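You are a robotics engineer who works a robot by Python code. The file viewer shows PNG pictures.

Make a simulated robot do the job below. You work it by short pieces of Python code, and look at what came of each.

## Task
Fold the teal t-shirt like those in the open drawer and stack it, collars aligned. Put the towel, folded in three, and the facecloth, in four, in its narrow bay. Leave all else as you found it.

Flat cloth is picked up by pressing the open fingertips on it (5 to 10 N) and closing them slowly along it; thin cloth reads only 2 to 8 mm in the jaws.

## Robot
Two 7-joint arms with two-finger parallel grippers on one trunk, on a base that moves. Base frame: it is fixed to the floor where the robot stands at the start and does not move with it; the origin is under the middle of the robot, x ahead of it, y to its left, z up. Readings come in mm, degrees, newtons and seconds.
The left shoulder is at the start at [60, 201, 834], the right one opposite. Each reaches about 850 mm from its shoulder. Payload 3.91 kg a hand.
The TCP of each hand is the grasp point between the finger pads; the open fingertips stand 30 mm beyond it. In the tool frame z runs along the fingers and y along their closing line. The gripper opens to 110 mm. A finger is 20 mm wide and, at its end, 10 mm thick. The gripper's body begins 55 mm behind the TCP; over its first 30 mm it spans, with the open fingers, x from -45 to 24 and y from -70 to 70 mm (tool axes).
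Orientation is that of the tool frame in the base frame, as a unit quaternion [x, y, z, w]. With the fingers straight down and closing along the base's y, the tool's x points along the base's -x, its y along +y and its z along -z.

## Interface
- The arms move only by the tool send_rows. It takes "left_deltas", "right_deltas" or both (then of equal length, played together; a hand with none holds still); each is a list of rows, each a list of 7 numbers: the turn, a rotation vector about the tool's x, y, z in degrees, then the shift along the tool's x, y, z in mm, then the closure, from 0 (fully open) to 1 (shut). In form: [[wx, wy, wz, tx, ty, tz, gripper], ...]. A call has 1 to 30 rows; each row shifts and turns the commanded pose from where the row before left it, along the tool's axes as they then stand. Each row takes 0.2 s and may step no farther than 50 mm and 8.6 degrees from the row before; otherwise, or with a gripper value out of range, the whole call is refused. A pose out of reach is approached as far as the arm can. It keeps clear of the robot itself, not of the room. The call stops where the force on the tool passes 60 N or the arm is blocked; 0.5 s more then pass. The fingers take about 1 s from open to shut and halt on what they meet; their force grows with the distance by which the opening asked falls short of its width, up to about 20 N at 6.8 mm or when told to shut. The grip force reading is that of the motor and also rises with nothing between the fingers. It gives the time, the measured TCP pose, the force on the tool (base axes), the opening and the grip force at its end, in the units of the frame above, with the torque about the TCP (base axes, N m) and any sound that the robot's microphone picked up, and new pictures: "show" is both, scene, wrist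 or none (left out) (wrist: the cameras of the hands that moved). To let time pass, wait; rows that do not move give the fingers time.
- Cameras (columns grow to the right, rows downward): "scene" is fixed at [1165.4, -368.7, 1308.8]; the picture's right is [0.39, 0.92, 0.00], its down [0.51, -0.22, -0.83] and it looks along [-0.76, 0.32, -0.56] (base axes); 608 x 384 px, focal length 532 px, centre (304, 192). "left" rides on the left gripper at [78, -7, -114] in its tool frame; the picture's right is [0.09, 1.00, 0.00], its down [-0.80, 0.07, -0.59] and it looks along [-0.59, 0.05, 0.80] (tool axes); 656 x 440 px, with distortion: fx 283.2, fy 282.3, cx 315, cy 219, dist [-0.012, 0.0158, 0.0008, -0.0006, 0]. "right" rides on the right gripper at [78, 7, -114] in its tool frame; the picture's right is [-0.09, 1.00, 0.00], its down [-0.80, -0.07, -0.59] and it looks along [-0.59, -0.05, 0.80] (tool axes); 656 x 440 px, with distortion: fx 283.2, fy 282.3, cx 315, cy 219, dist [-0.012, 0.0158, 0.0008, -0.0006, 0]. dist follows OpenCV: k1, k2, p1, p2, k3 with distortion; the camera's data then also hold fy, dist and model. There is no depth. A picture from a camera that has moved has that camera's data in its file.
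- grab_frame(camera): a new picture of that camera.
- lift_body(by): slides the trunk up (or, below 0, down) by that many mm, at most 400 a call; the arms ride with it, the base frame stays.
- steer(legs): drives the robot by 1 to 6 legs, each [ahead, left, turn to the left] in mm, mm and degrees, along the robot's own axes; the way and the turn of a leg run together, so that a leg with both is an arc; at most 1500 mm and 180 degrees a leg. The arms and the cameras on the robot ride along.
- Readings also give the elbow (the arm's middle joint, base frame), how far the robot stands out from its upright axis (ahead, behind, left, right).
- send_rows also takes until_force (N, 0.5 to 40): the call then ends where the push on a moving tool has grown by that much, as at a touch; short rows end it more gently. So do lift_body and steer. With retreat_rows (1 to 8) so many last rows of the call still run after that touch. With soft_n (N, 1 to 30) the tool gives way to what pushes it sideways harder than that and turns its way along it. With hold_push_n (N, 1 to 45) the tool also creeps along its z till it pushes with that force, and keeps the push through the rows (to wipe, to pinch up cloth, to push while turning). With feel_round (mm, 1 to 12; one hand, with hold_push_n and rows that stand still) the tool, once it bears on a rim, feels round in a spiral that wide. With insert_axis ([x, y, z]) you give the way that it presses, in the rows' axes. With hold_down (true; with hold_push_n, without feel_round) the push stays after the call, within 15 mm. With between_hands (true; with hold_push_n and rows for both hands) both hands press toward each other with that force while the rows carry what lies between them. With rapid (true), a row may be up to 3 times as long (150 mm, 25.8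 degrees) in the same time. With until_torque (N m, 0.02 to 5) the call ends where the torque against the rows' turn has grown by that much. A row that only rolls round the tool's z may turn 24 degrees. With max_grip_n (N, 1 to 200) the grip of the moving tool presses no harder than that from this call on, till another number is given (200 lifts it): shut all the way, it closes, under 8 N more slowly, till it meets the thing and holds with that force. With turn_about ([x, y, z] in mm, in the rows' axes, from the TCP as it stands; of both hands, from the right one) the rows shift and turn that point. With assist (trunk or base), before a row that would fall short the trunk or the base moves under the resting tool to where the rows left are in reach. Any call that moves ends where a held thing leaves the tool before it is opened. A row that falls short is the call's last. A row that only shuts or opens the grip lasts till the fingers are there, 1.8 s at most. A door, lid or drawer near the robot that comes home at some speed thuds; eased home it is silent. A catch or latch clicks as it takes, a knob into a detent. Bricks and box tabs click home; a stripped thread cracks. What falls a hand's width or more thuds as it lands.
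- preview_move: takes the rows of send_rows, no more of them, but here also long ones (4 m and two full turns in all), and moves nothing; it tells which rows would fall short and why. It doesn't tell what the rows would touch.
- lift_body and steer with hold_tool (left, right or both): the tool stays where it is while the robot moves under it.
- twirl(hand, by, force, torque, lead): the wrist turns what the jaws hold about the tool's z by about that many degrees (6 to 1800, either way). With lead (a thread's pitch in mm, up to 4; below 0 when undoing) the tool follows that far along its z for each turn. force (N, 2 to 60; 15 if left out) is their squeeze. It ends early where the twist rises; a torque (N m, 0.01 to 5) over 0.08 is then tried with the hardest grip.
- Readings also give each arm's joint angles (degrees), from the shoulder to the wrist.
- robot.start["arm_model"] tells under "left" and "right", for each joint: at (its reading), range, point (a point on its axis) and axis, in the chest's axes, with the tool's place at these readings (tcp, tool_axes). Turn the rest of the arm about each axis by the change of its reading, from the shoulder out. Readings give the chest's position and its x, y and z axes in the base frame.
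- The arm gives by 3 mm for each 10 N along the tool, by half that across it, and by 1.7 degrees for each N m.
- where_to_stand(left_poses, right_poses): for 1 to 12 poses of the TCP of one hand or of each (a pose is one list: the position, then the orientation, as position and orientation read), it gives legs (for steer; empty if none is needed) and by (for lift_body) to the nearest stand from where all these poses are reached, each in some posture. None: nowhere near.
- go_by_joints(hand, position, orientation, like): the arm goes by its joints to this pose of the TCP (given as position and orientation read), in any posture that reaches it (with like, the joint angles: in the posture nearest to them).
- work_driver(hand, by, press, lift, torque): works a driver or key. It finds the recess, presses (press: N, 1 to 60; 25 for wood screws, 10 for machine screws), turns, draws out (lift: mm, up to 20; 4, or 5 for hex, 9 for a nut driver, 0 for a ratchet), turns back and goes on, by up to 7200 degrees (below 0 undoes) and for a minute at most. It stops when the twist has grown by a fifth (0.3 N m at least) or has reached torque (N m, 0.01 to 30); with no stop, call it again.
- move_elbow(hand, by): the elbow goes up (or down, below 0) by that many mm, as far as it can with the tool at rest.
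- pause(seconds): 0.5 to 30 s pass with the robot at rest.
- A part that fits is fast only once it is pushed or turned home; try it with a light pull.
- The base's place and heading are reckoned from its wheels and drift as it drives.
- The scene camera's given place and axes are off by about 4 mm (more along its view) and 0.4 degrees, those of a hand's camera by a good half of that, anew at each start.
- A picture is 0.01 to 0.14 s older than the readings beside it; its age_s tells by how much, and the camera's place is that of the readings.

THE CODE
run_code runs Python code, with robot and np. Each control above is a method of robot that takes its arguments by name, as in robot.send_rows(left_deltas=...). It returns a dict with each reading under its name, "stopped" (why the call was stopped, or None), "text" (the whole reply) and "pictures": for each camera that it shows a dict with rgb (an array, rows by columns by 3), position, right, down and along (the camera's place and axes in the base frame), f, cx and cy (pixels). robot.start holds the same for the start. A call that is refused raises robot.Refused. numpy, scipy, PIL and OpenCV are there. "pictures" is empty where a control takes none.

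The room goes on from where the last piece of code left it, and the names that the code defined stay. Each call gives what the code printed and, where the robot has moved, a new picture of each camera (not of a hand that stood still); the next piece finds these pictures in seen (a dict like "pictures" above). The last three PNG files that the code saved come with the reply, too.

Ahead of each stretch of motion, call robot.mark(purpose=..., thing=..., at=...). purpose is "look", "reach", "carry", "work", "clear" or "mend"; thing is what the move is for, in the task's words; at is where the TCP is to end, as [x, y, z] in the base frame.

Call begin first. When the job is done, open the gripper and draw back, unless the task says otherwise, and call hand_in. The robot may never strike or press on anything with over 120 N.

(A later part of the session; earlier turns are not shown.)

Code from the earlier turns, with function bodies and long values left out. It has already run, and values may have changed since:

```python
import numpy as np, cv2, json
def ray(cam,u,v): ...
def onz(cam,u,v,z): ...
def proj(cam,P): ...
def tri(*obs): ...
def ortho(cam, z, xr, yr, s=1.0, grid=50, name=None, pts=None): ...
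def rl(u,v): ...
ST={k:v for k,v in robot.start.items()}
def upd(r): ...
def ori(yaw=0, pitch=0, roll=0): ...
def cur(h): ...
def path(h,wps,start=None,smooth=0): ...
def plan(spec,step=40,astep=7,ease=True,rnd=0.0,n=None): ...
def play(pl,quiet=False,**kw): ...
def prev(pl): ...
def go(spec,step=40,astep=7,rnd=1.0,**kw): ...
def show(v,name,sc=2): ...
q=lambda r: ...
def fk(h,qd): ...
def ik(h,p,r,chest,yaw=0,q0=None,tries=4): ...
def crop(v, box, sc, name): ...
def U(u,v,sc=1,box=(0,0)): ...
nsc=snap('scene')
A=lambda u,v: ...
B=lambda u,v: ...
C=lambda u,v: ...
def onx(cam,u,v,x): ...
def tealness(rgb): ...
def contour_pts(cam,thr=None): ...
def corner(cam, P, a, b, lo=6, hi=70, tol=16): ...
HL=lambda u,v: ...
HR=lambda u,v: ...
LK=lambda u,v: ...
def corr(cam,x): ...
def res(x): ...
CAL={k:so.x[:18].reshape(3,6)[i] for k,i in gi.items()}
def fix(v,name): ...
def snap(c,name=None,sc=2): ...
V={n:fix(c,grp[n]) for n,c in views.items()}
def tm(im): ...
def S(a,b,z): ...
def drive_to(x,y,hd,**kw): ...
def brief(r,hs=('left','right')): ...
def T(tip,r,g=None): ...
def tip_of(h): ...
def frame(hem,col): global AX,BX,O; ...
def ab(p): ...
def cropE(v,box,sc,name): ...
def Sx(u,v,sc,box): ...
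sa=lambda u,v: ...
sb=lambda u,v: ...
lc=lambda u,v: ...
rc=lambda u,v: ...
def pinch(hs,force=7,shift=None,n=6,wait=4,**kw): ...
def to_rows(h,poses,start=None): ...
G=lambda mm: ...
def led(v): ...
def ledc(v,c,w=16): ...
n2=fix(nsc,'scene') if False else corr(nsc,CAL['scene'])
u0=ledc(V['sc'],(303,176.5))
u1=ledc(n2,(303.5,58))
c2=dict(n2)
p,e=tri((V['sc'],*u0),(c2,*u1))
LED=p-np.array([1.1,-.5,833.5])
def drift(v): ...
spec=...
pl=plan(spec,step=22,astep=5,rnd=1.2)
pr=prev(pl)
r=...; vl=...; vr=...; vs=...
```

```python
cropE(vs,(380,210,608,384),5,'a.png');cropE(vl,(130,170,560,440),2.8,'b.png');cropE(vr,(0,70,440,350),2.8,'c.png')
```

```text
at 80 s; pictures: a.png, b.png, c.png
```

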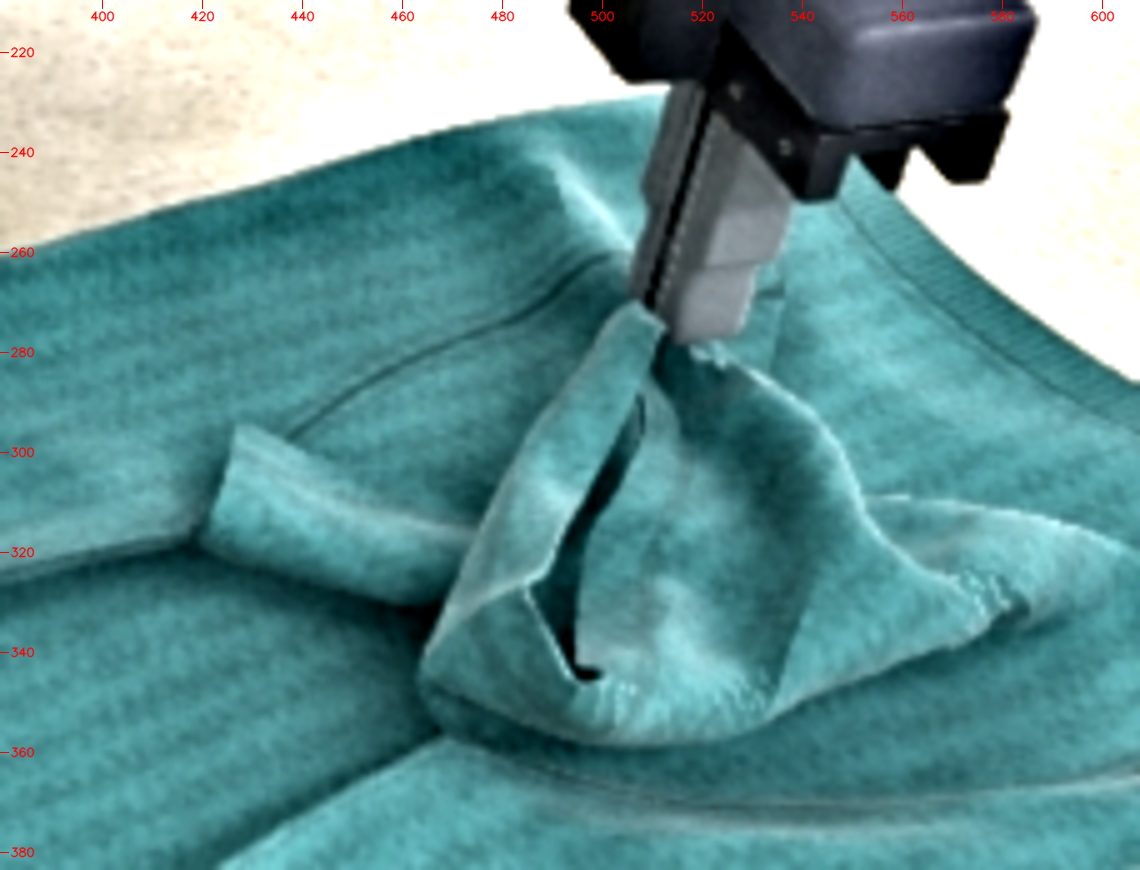

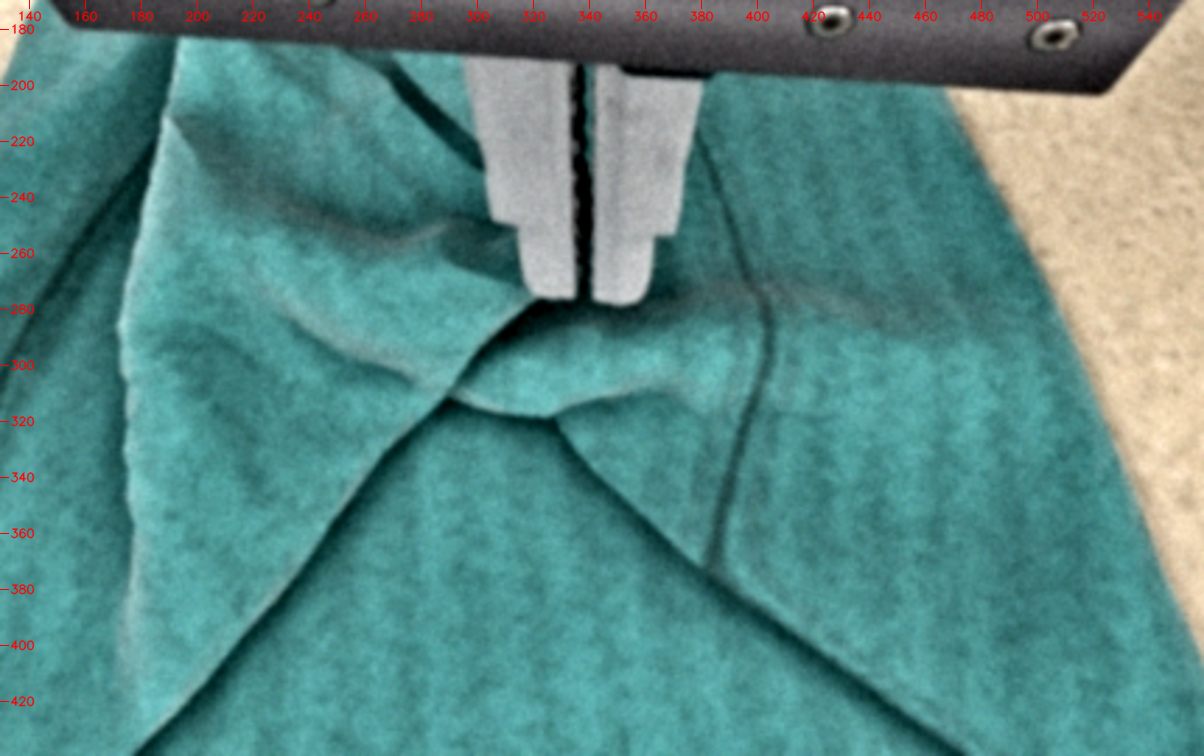

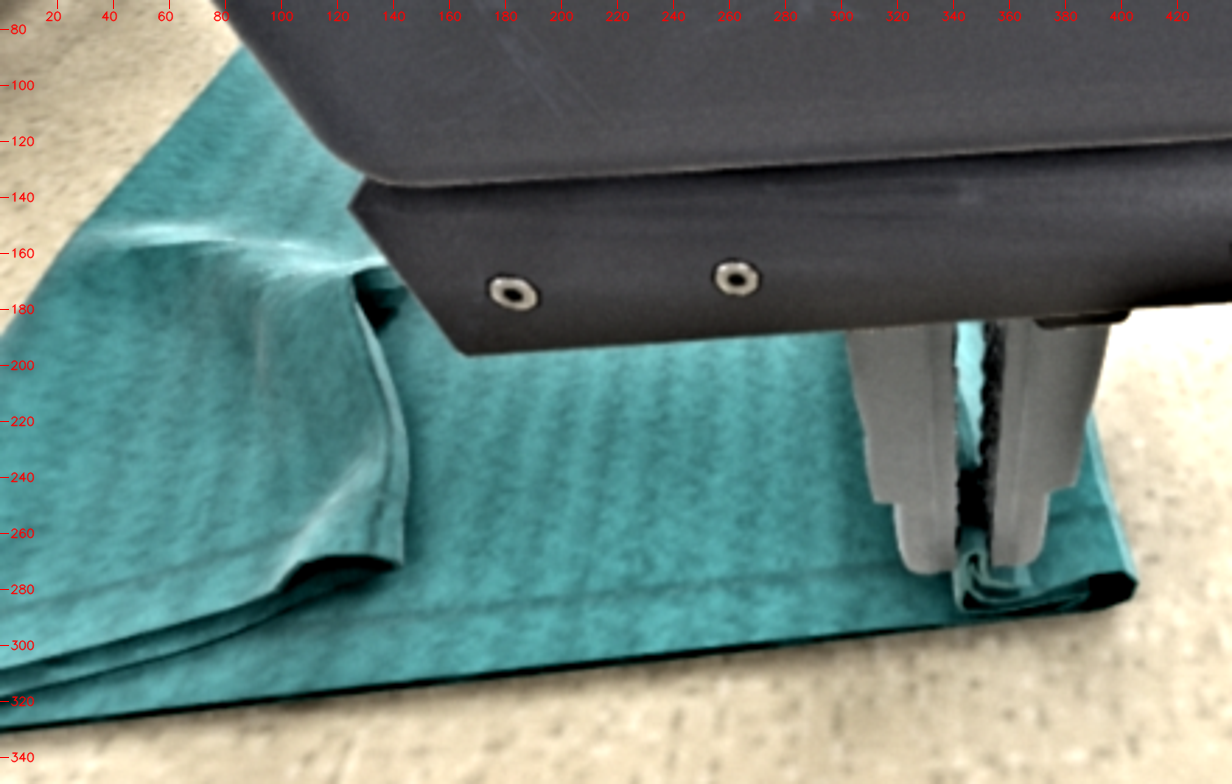

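```python
pl=plan({'left':[T((780,90,846),ori(-103)),T((760,92,832),ori(-103))]},step=12,rnd=1)
pr=prev(pl)
if 'every row' in pr['text']:
    robot.mark(purpose='work',thing='teal t-shirt',at=list(map(float,pl['left'][-1][0])))
    r=play(pl)
    vs=snap('scene');vl=snap('left')
    ortho(vl,808,(650,1100),(-400,250),s=1.6,grid=50,name='b.png')
    cropE(vs,(380,210,608,384),5,'a.png')
```

```text
every row is in reach
t 81.6 stopped: None
  left [759.8, 91.7, 862.3] F [0.4, -0.6, 0.1] M [0.01, 0.0, 0.02] gap 2.2 gf 2.2 J [44, 40, 30, 138, -93, 37, -33]
at 82 s; pictures: scene, left, b.png, a.png
```

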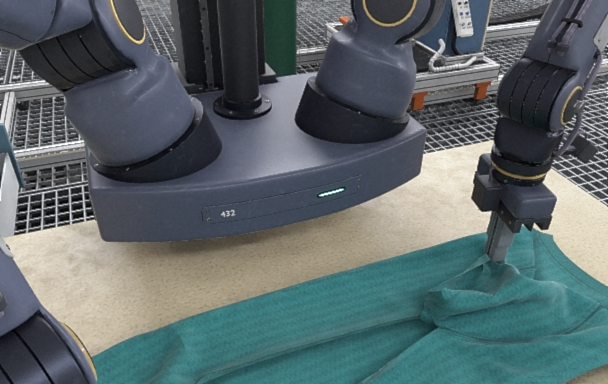

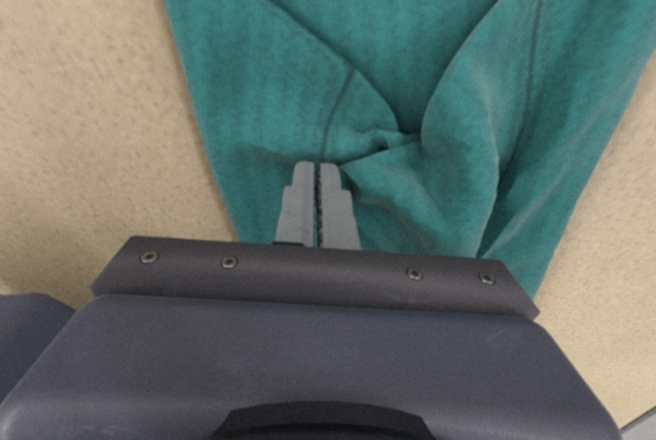

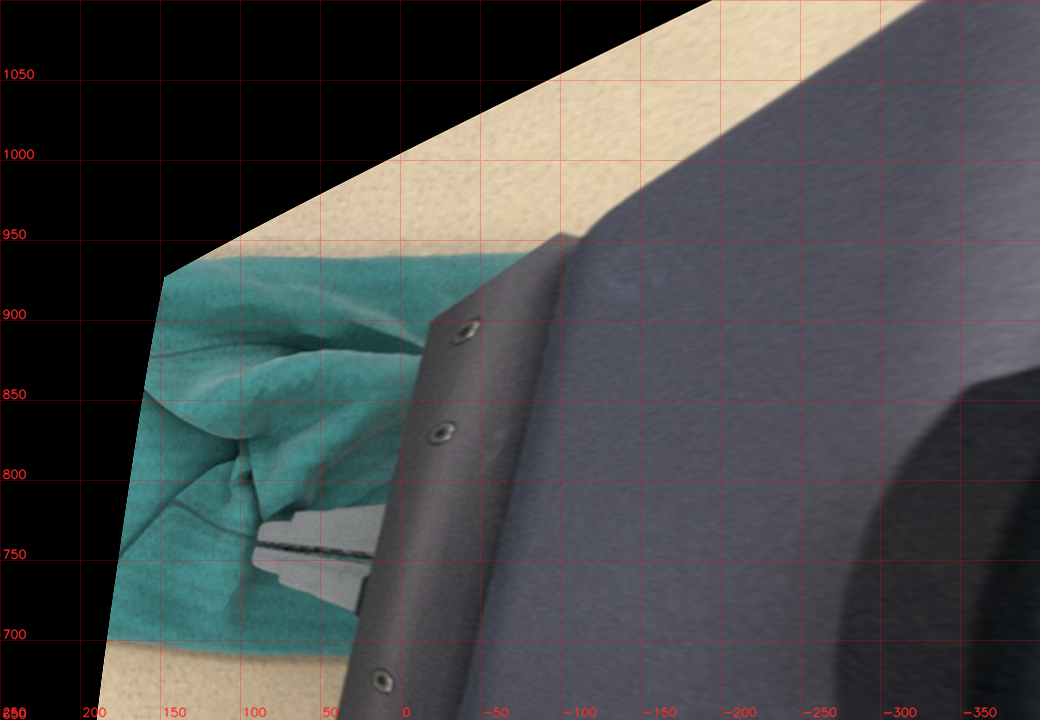

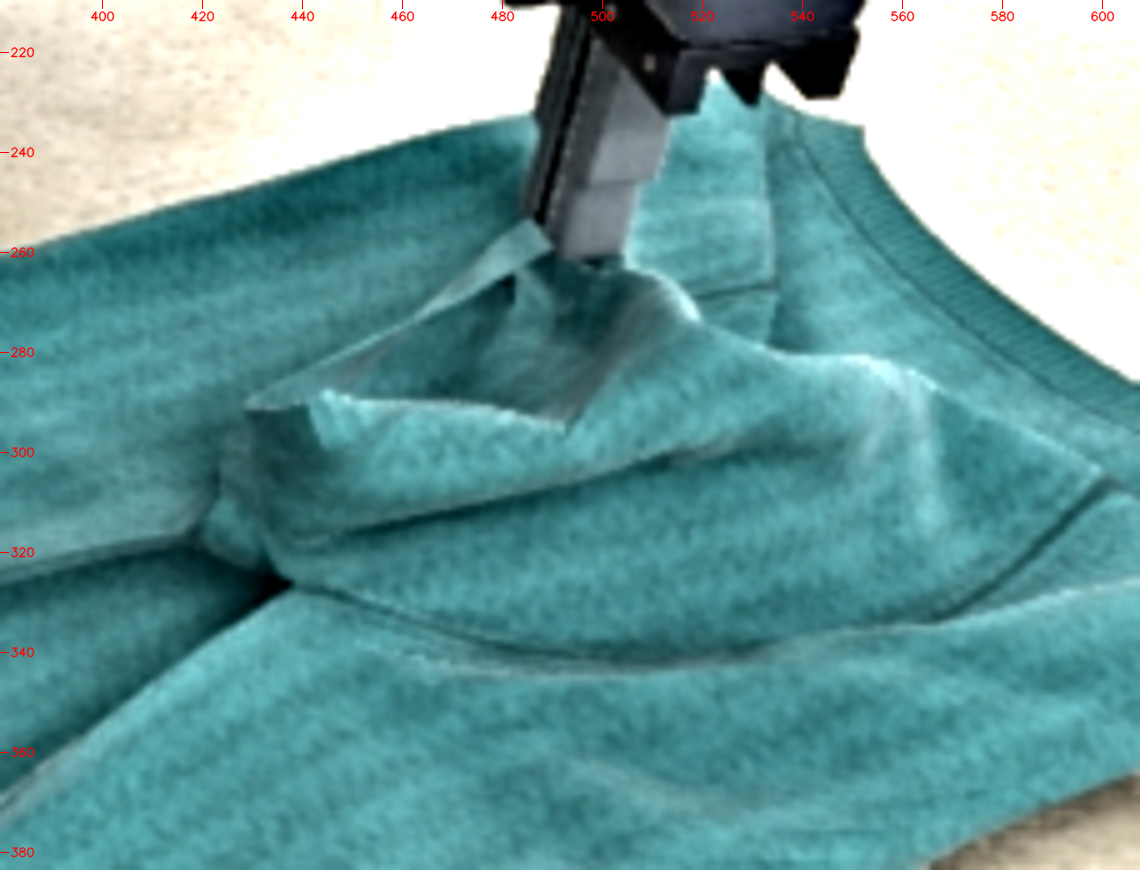

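```python
pl=plan({'left':[T((800,88,885),ori(-98)),T((900,82,965),ori(-90)),T((985,78,962),ori(-88)),T((925,80,948),ori(-93)),T((803,84,832),ori(-100))]},step=25,astep=5,rnd=1)
pr=prev(pl)
if 'every row' in pr['text']:
    robot.mark(purpose='mend',thing='teal t-shirt',at=list(map(float,pl['left'][-1][0])))
    r=play(pl)
    vs=snap('scene');vl=snap('left')
    ortho(vl,808,(650,1100),(-400,250),s=1.6,grid=50,name='b.png')
    cropE(vs,(380,210,608,384),5,'a.png')
```

```text
every row is in reach
t 86.8 stopped: None
  left [803.1, 83.9, 862.0] F [0.3, 0.1, 0.0] M [-0.02, 0.01, 0.0] gap 1.9 gf 1.9 J [39, 41, 29, 130, -84, 38, -36]
at 87 s; pictures: scene, left, b.png, a.png
```

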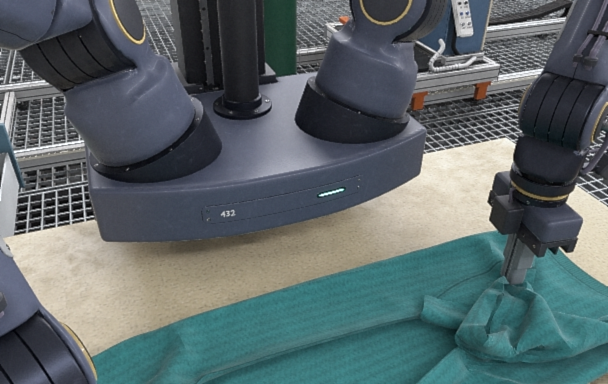

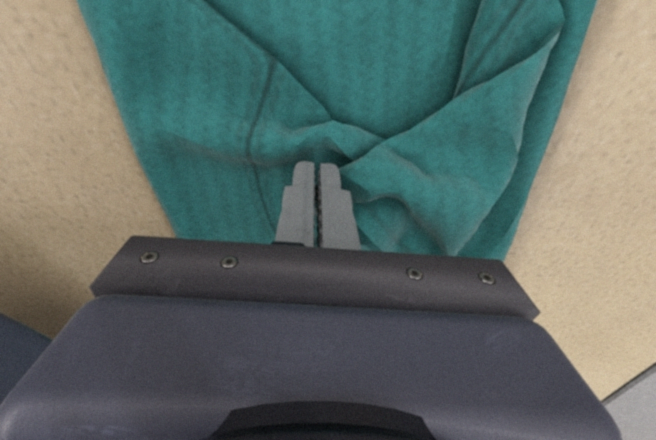

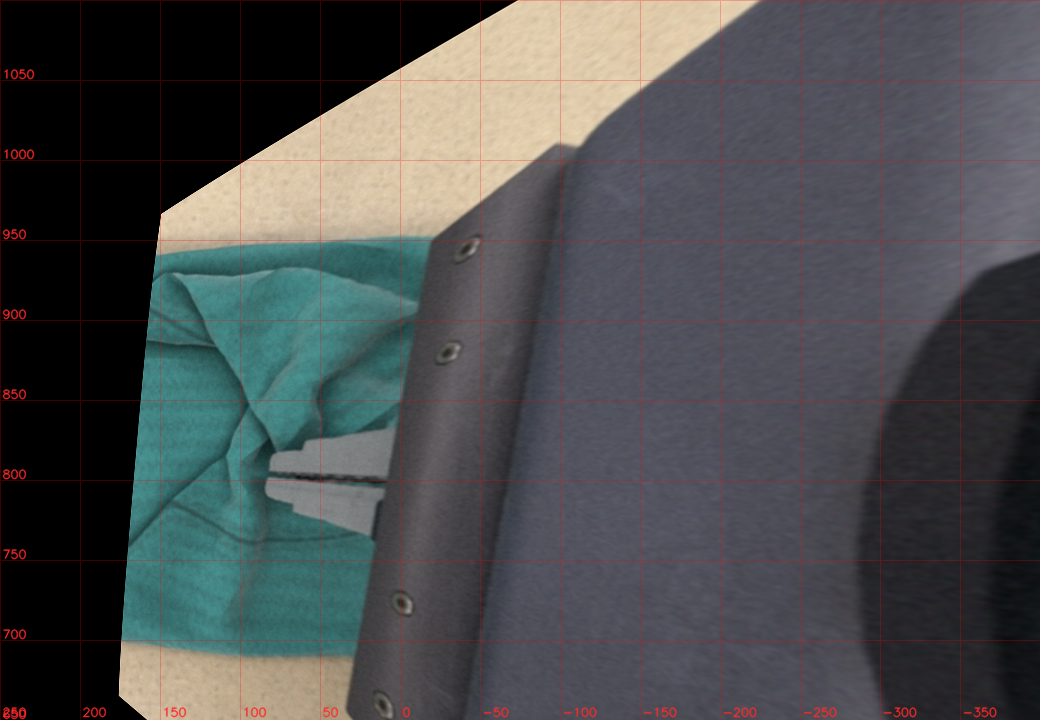

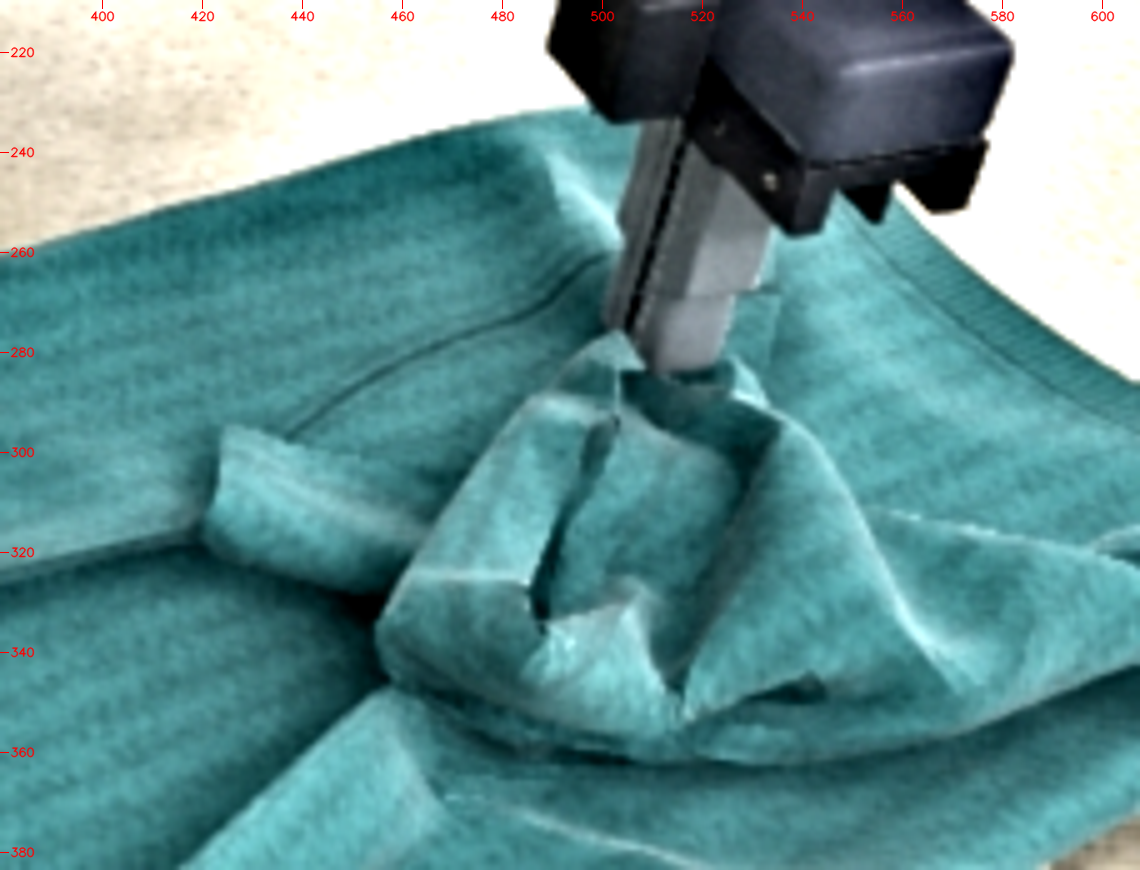

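```python
robot.mark(purpose='work',thing='teal t-shirt',at=[770,90,860])
r=go({'left':[T((785,87,836),ori(-102)),T((770,90,829),ori(-103))]},step=12)
vs=snap('scene');vl=snap('left')
ortho(vl,808,(650,1100),(-400,250),s=1.6,grid=50,name='b.png')
cropE(vs,(380,210,608,384),5,'a.png')
robot.mark(purpose='work',thing='teal t-shirt',at=[850,-432,845])
pl=plan({'right':[T((952,-436,824),ori(90),G(66))]},n=4,ease=False)
pl['right']+=[pl['right'][-1]]*2
r=play(pl)
snap('right','c.png',1.5);
```

```text
t 88.3 stopped: None
  left [770.0, 90.5, 858.7] F [0.4, -0.4, -0.1] M [-0.01, 0.01, 0.01] gap 2.2 gf 1.6 J [42, 40, 28, 136, -91, 36, -33]
t 89.7 stopped: None
  right [951.3, -435.6, 853.3] F [-0.1, 0.0, 0.0] M [0.0, -0.02, 0.0] gap 66.2 gf 0.0 J [20, 51, 14, 95, -50, 42, -64]
at 90 s; pictures: scene, right, left, b.png, a.png, c.png
```

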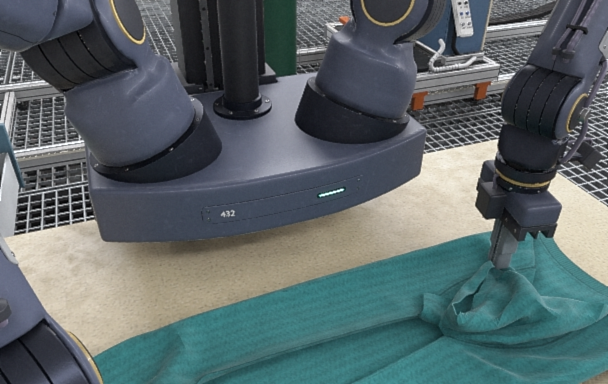

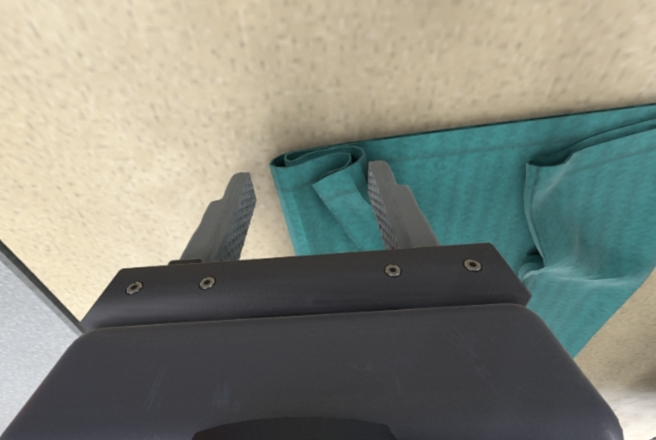

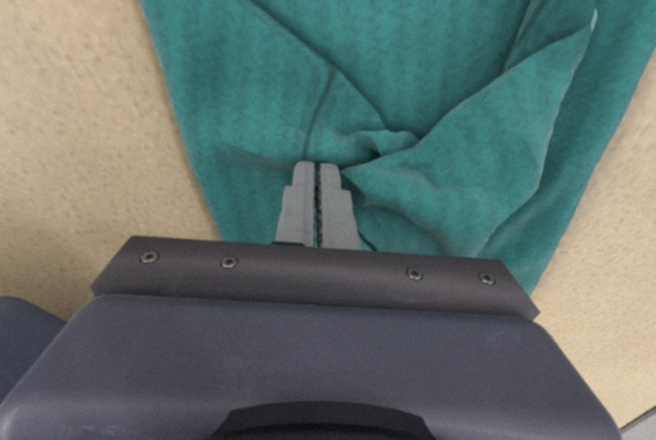

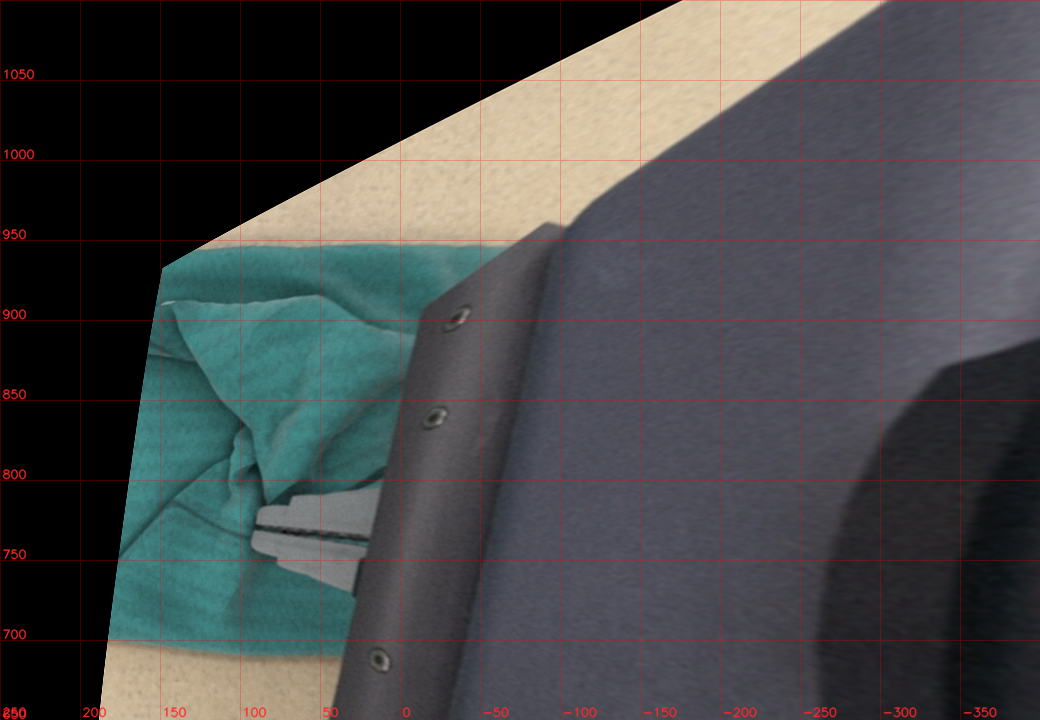

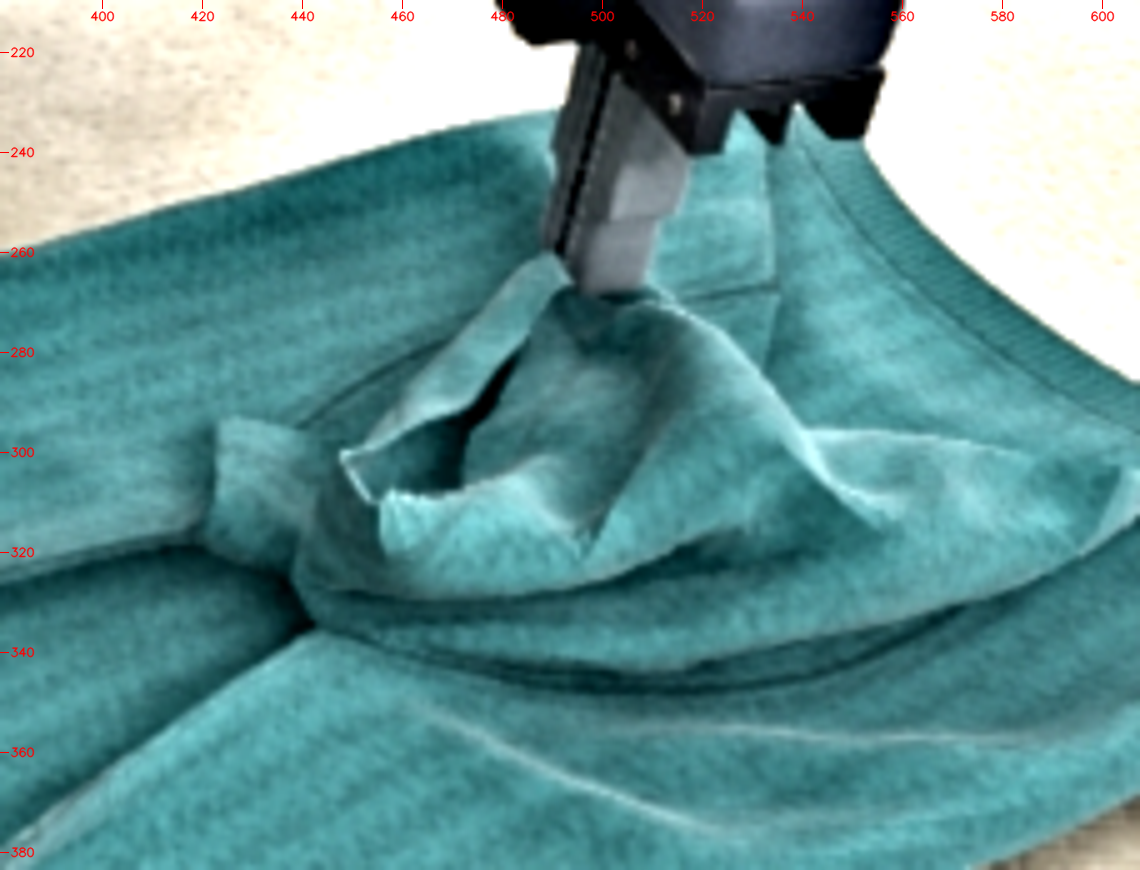

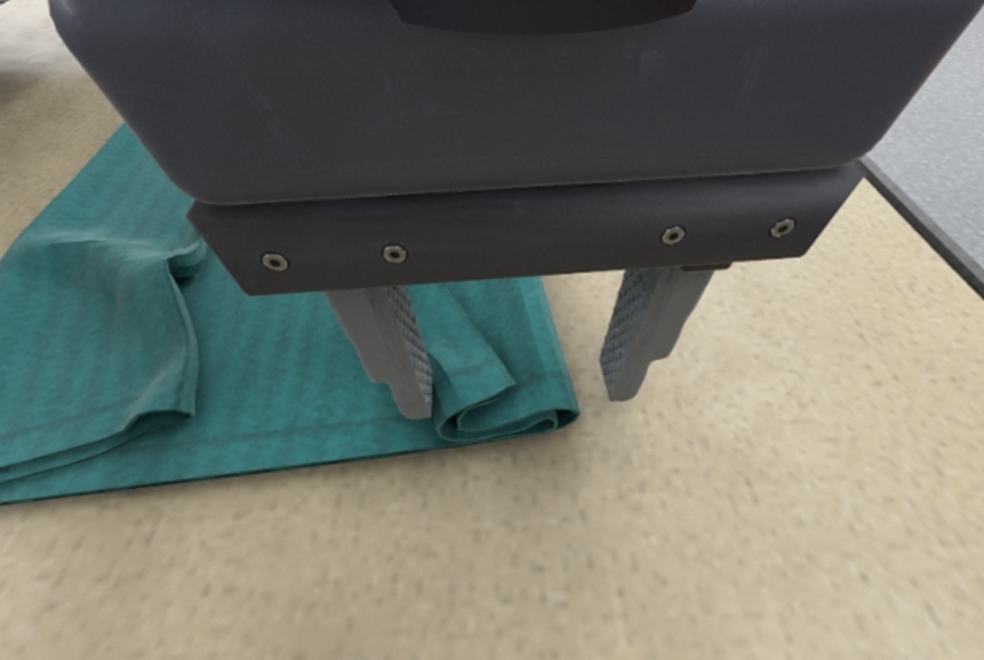

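```python
robot.mark(purpose='work',thing='teal t-shirt',at=[845,-430,844])
r=go({'right':[T((925,-433,818),ori(90),G(66)),T((893,-431,815),ori(90),G(60)),T((845,-430,814),ori(90),G(26))],
      'left':[T((770,90,829),ori(-103),G(22)),T((766,91,829),ori(-103),G(40)),T((762,95,850),ori(-100),G(40))]},step=13,rnd=.5)
robot.mark(purpose='clear',thing='teal t-shirt',at=[830,-420,1000])
r=go({'right':[T((842,-430,860),ori(90)),T((850,-400,990),ori(90))],'left':[T((780,100,890),ori(-95)),T((840,130,990),ori(-90))]},step=35)
vs=snap('scene');vl=snap('left');vr=snap('right')
ortho(vl,810,(650,1050),(-400,300),s=1.6,grid=50,name='b.png');ortho(vr,808,(650,1050),(-520,180),s=1.6,grid=50,name='c.png')
cropE(vs,(380,210,608,384),5,'a.png')
```

```text
t 92.2 stopped: None
  right [844.4, -431.0, 843.8] F [0.2, 0.0, -0.1] M [0.0, 0.03, 0.0] gap 25.5 gf 0.0 J [18, 43, 4, 118, -61, 25, -50]
  left [762.0, 95.4, 879.9] F [0.3, -0.1, 0.0] M [0.01, 0.04, 0.0] gap 41.1 gf 0.0 J [43, 35, 30, 138, -84, 36, -37]
t 94.6 stopped: None
  right [850.4, -399.9, 1019.4] F [-0.1, 0.0, 0.0] M [0.0, -0.02, 0.01] gap 25.5 gf 0.1 J [17, 19, 22, 116, -35, 53, -65]
  left [839.5, 129.7, 1020.8] F [0.2, -0.1, -0.3] M [0.0, 0.03, 0.0] gap 41.1 gf 0.1 J [52, 16, 48, 119, -40, 55, -69]
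at 95 s; pictures: scene, right, left, b.png, c.png, a.png
```

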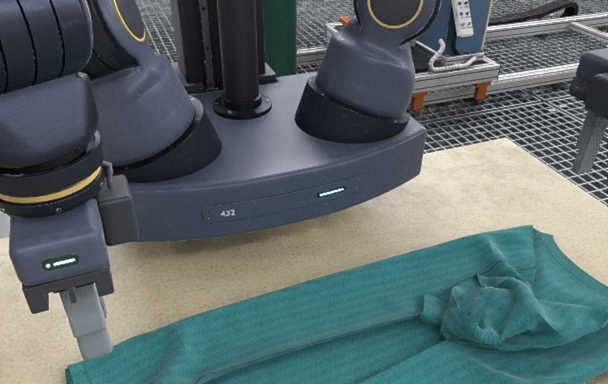

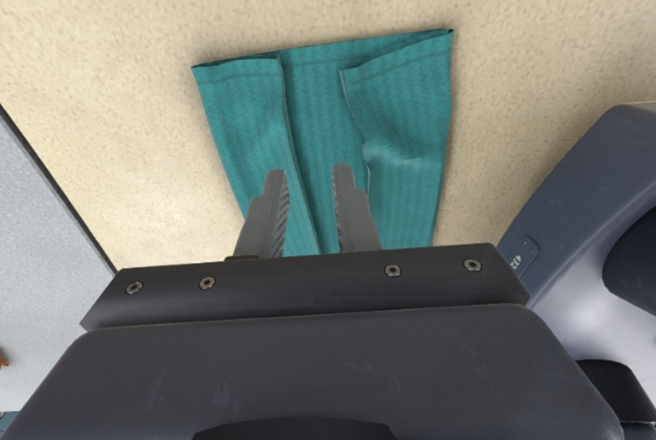

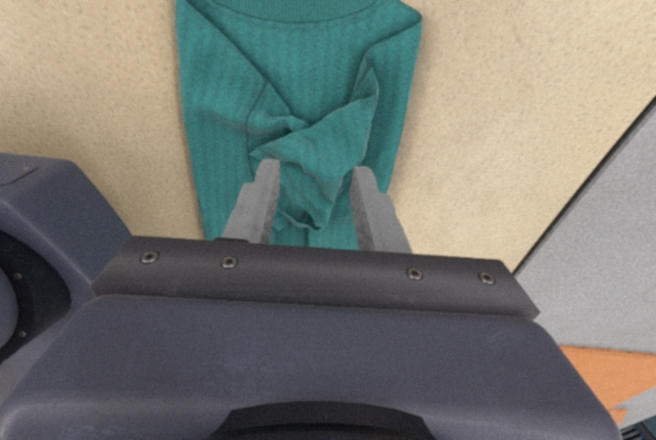

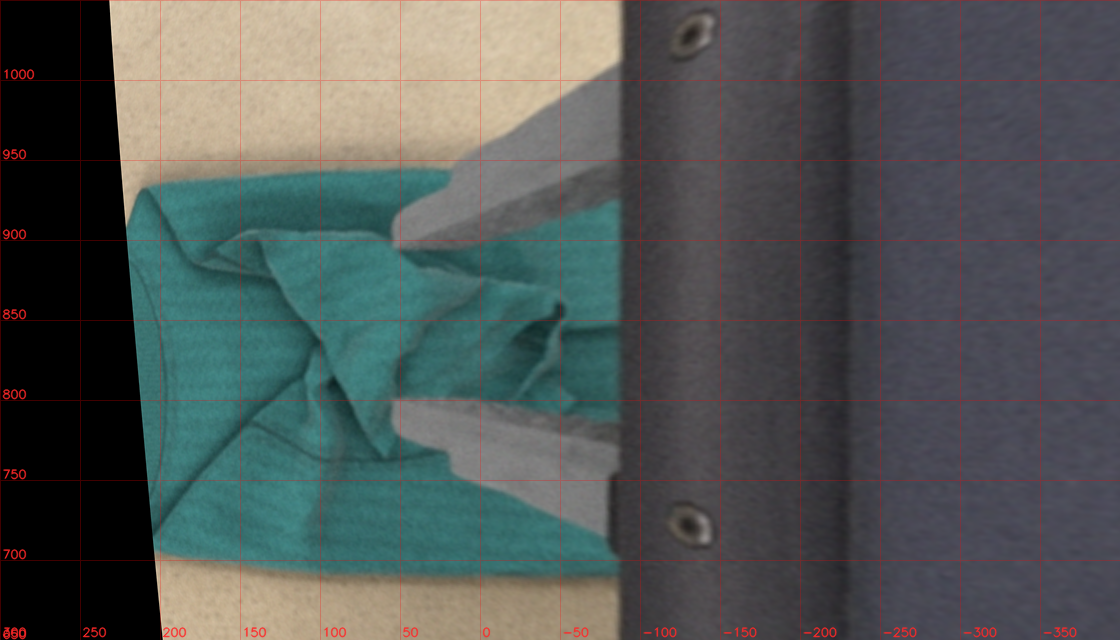

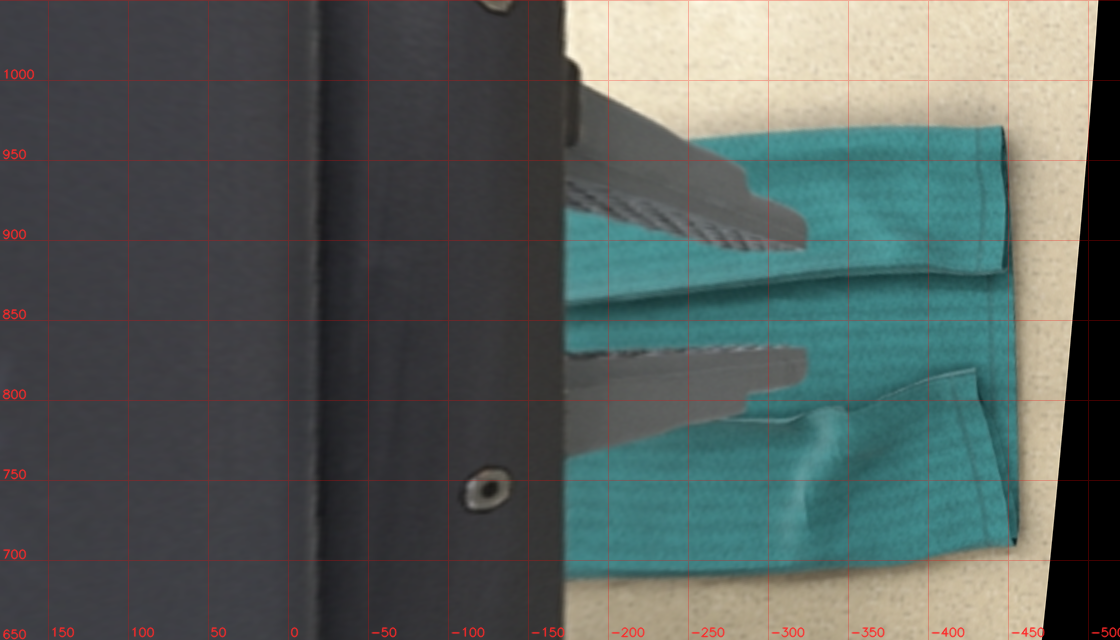

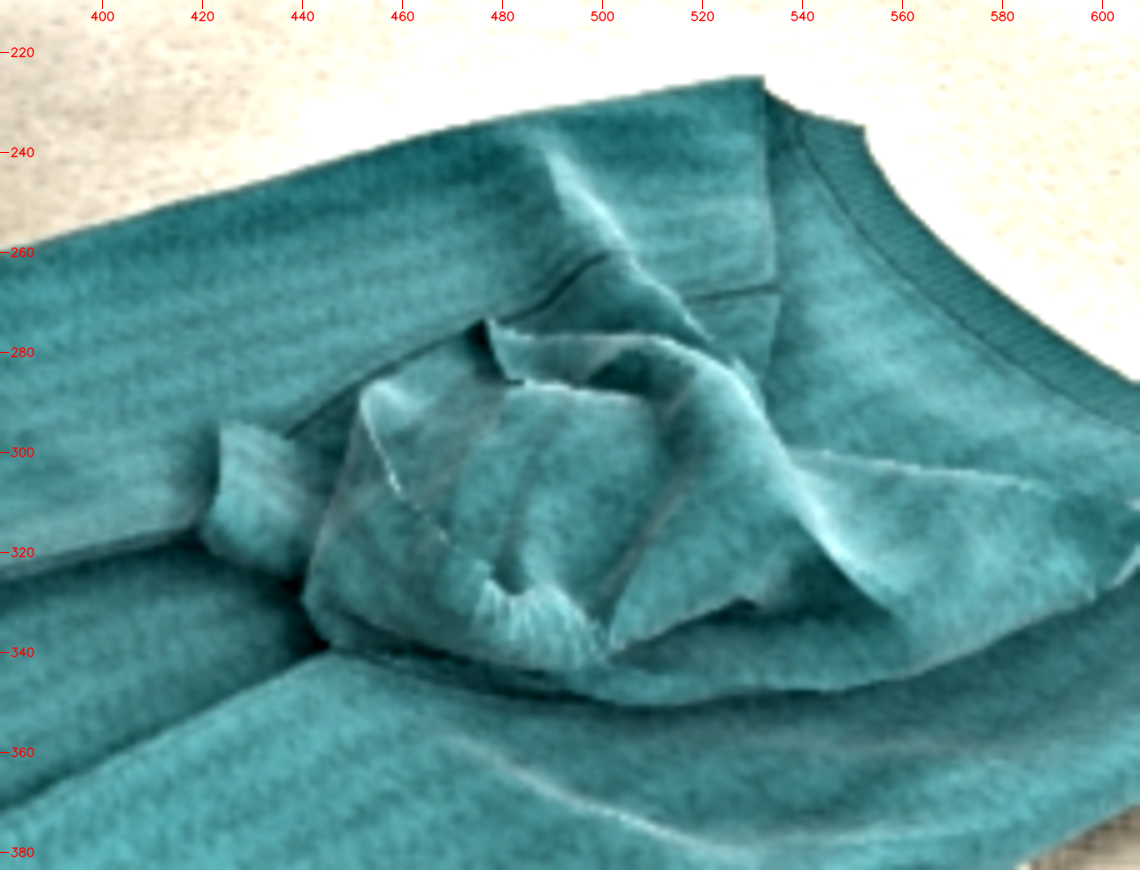

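```python
cropE(vl,(230,180,500,440),4,'b.png')
def epi(c1,uv1,c2,zs=(805,815,825,835,845)):
    return [(z,np.round(proj(c2,onz(c1,*uv1,z))[0],1)) for z in zs]
sb=lambda u,v:Sx(u,v,5,(380,210))
for nm,uv in {'tip':sb(487,320),'cuffcorner':sb(362,388),'armpit':sb(330,648),'crease':sb(605,650),'topZ':sb(795,465)}.items():
    print(nm,[(z,((655-p[0]-230+.5)*4).round(),((439-p[1]-180+.5)*4).round()) for z,p in epi(vs,uv,vl)])
```

```text
tip [(805, np.float64(714.0), np.float64(464.0)), (815, np.float64(691.0), np.float64(421.0)), (825, np.float64(668.0), np.float64(378.0)), (835, np.float64(646.0), np.float64(334.0)), (845, np.float64(622.0), np.float64(290.0))]
cuffcorner [(805, np.float64(679.0), np.float64(323.0)), (815, np.float64(659.0), np.float64(286.0)), (825, np.float64(638.0), np.float64(248.0)), (835, np.float64(617.0), np.float64(209.0)), (845, np.float64(596.0), np.float64(169.0))]
armpit [(805, np.float64(479.0), np.float64(163.0)), (815, np.float64(463.0), np.float64(130.0)), (825, np.float64(446.0), np.float64(98.0)), (835, np.float64(430.0), np.float64(64.0)), (845, np.float64(412.0), np.float64(30.0))]
crease [(805, np.float64(389.0), np.float64(302.0)), (815, np.float64(373.0), np.float64(265.0)), (825, np.float64(356.0), np.float64(227.0)), (835, np.float64(339.0), np.float64(189.0)), (845, np.float64(322.0), np.float64(150.0))]
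topZ [(805, np.float64(457.0), np.float64(570.0)), (815, np.float64(437.0), np.float64(524.0)), (825, np.float64(417.0), np.float64(477.0)), (835, np.float64(396.0), np.float64(430.0)), (845, np.float64(375.0), np.float64(381.0))]
at 95 s; pictures: b.png
```

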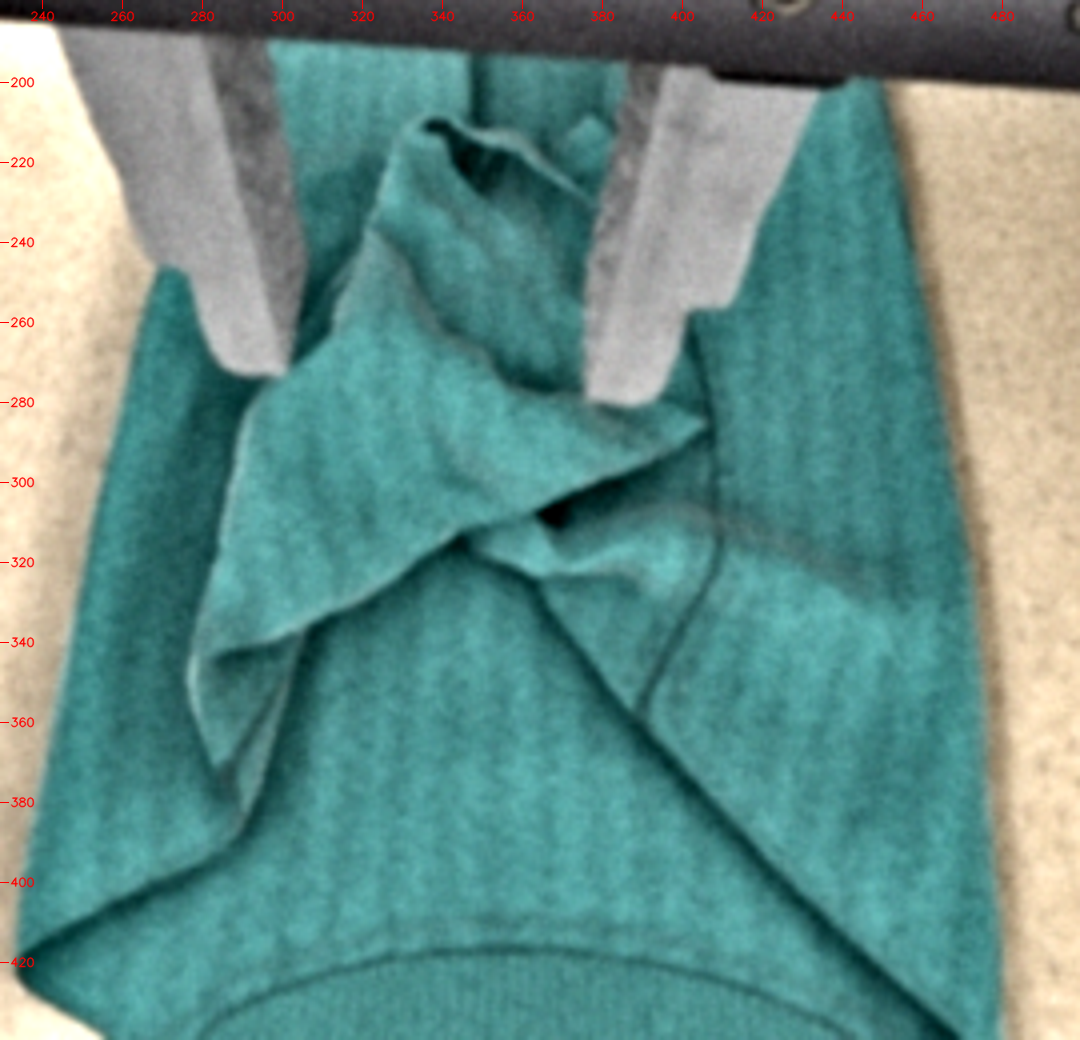

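```python
robot.mark(purpose='reach',thing='teal t-shirt',at=[948,-406,880])
r=drive_to(392,-215,-6)
def prevw(spec,step=40,astep=8):
    rows={h:to_rows(h,L) for h,L in plan(spec,step,astep,ease=False,n=30).items()}
    r=robot.preview_move(**{h+'_deltas':v for h,v in rows.items()});print(r['text']);return 'every row' in r['text']
print(ST['left_position'],ST['right_position'])
A1={'left':[T((900,-200,980),ori(-35,8),G(60)),T((948,-406,870),ori(0,12),G(60))],'right':[T((750,-430,960),ori(40,4),G(60)),T((735,-406,870),ori(0,8),G(60))]}
full={'left':A1['left']+[T((948,-406,804),ori(0,12)),T((940,-130,1020),ori(0,10)),T((925,110,835),ori(0,8))],'right':A1['right']+[T((735,-406,804),ori(0,8)),T((727,-130,1020),ori(0,8)),T((712,110,835),ori(0,8))]}
prevw(full)
```

```text
base [388.8, -220.8, -6.5] None
[782.8, 40.7, 1020.4] [752.7, -488.5, 1019.1]
every row is in reach
at 96 s; pictures: scene, right, left
```

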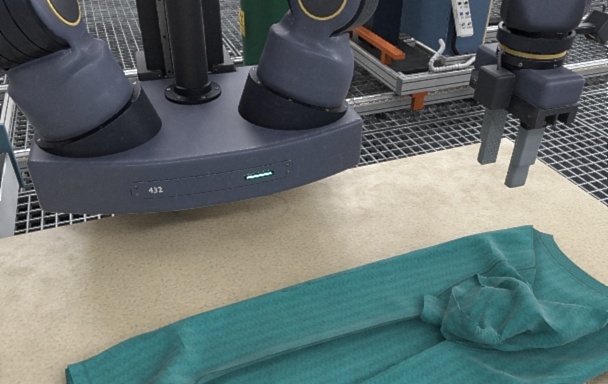

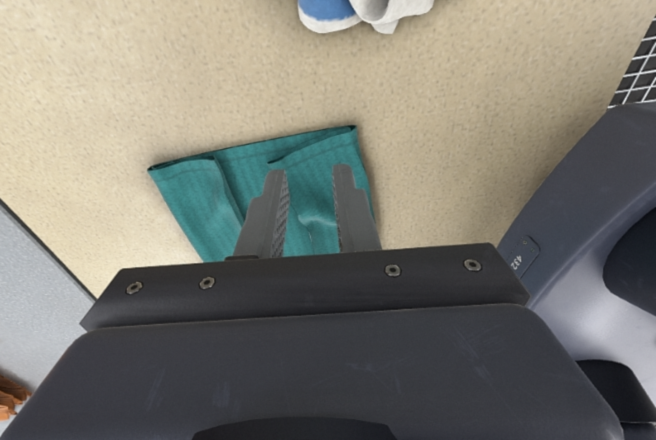

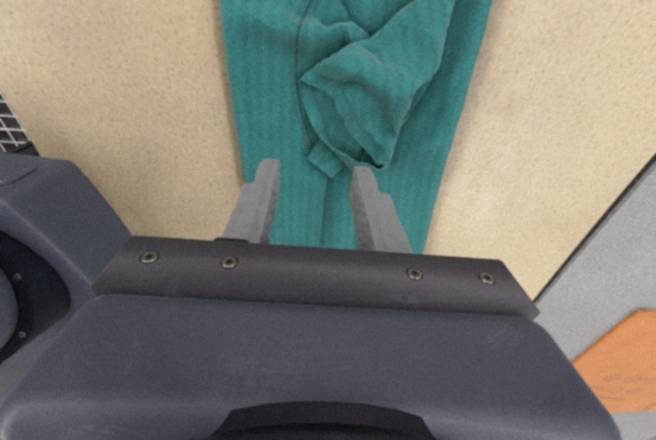

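```python
v0=fix(seen['right'],'right');ortho(v0,806,(650,1050),(-520,-200),s=2,grid=20,name='c.png')
r=go(A1,step=38,astep=8)
vl=snap('left');vr=snap('right')
ortho(vl,806,(850,1050),(-520,-300),s=3,grid=20,name='a.png',pts=[tip_of('left')])
ortho(vr,806,(650,850),(-520,-300),s=3,grid=20,name='b.png',pts=[tip_of('right')]);
```

```text
t 100.2 stopped: None
  left [942.6, -406.2, 898.9] F [0.1, -0.3, -0.3] M [0.03, 0.0, 0.01] gap 58.8 gf 0.0 J [-25, 78, 19, 56, -53, 59, 67]
  right [730.6, -407.1, 900.3] F [0.2, 0.0, 0.0] M [0.01, 0.03, 0.01] gap 58.5 gf 0.0 J [-23, 39, -18, 130, -52, 12, 52]
at 100 s; pictures: scene, right, left, c.png, a.png, b.png
```

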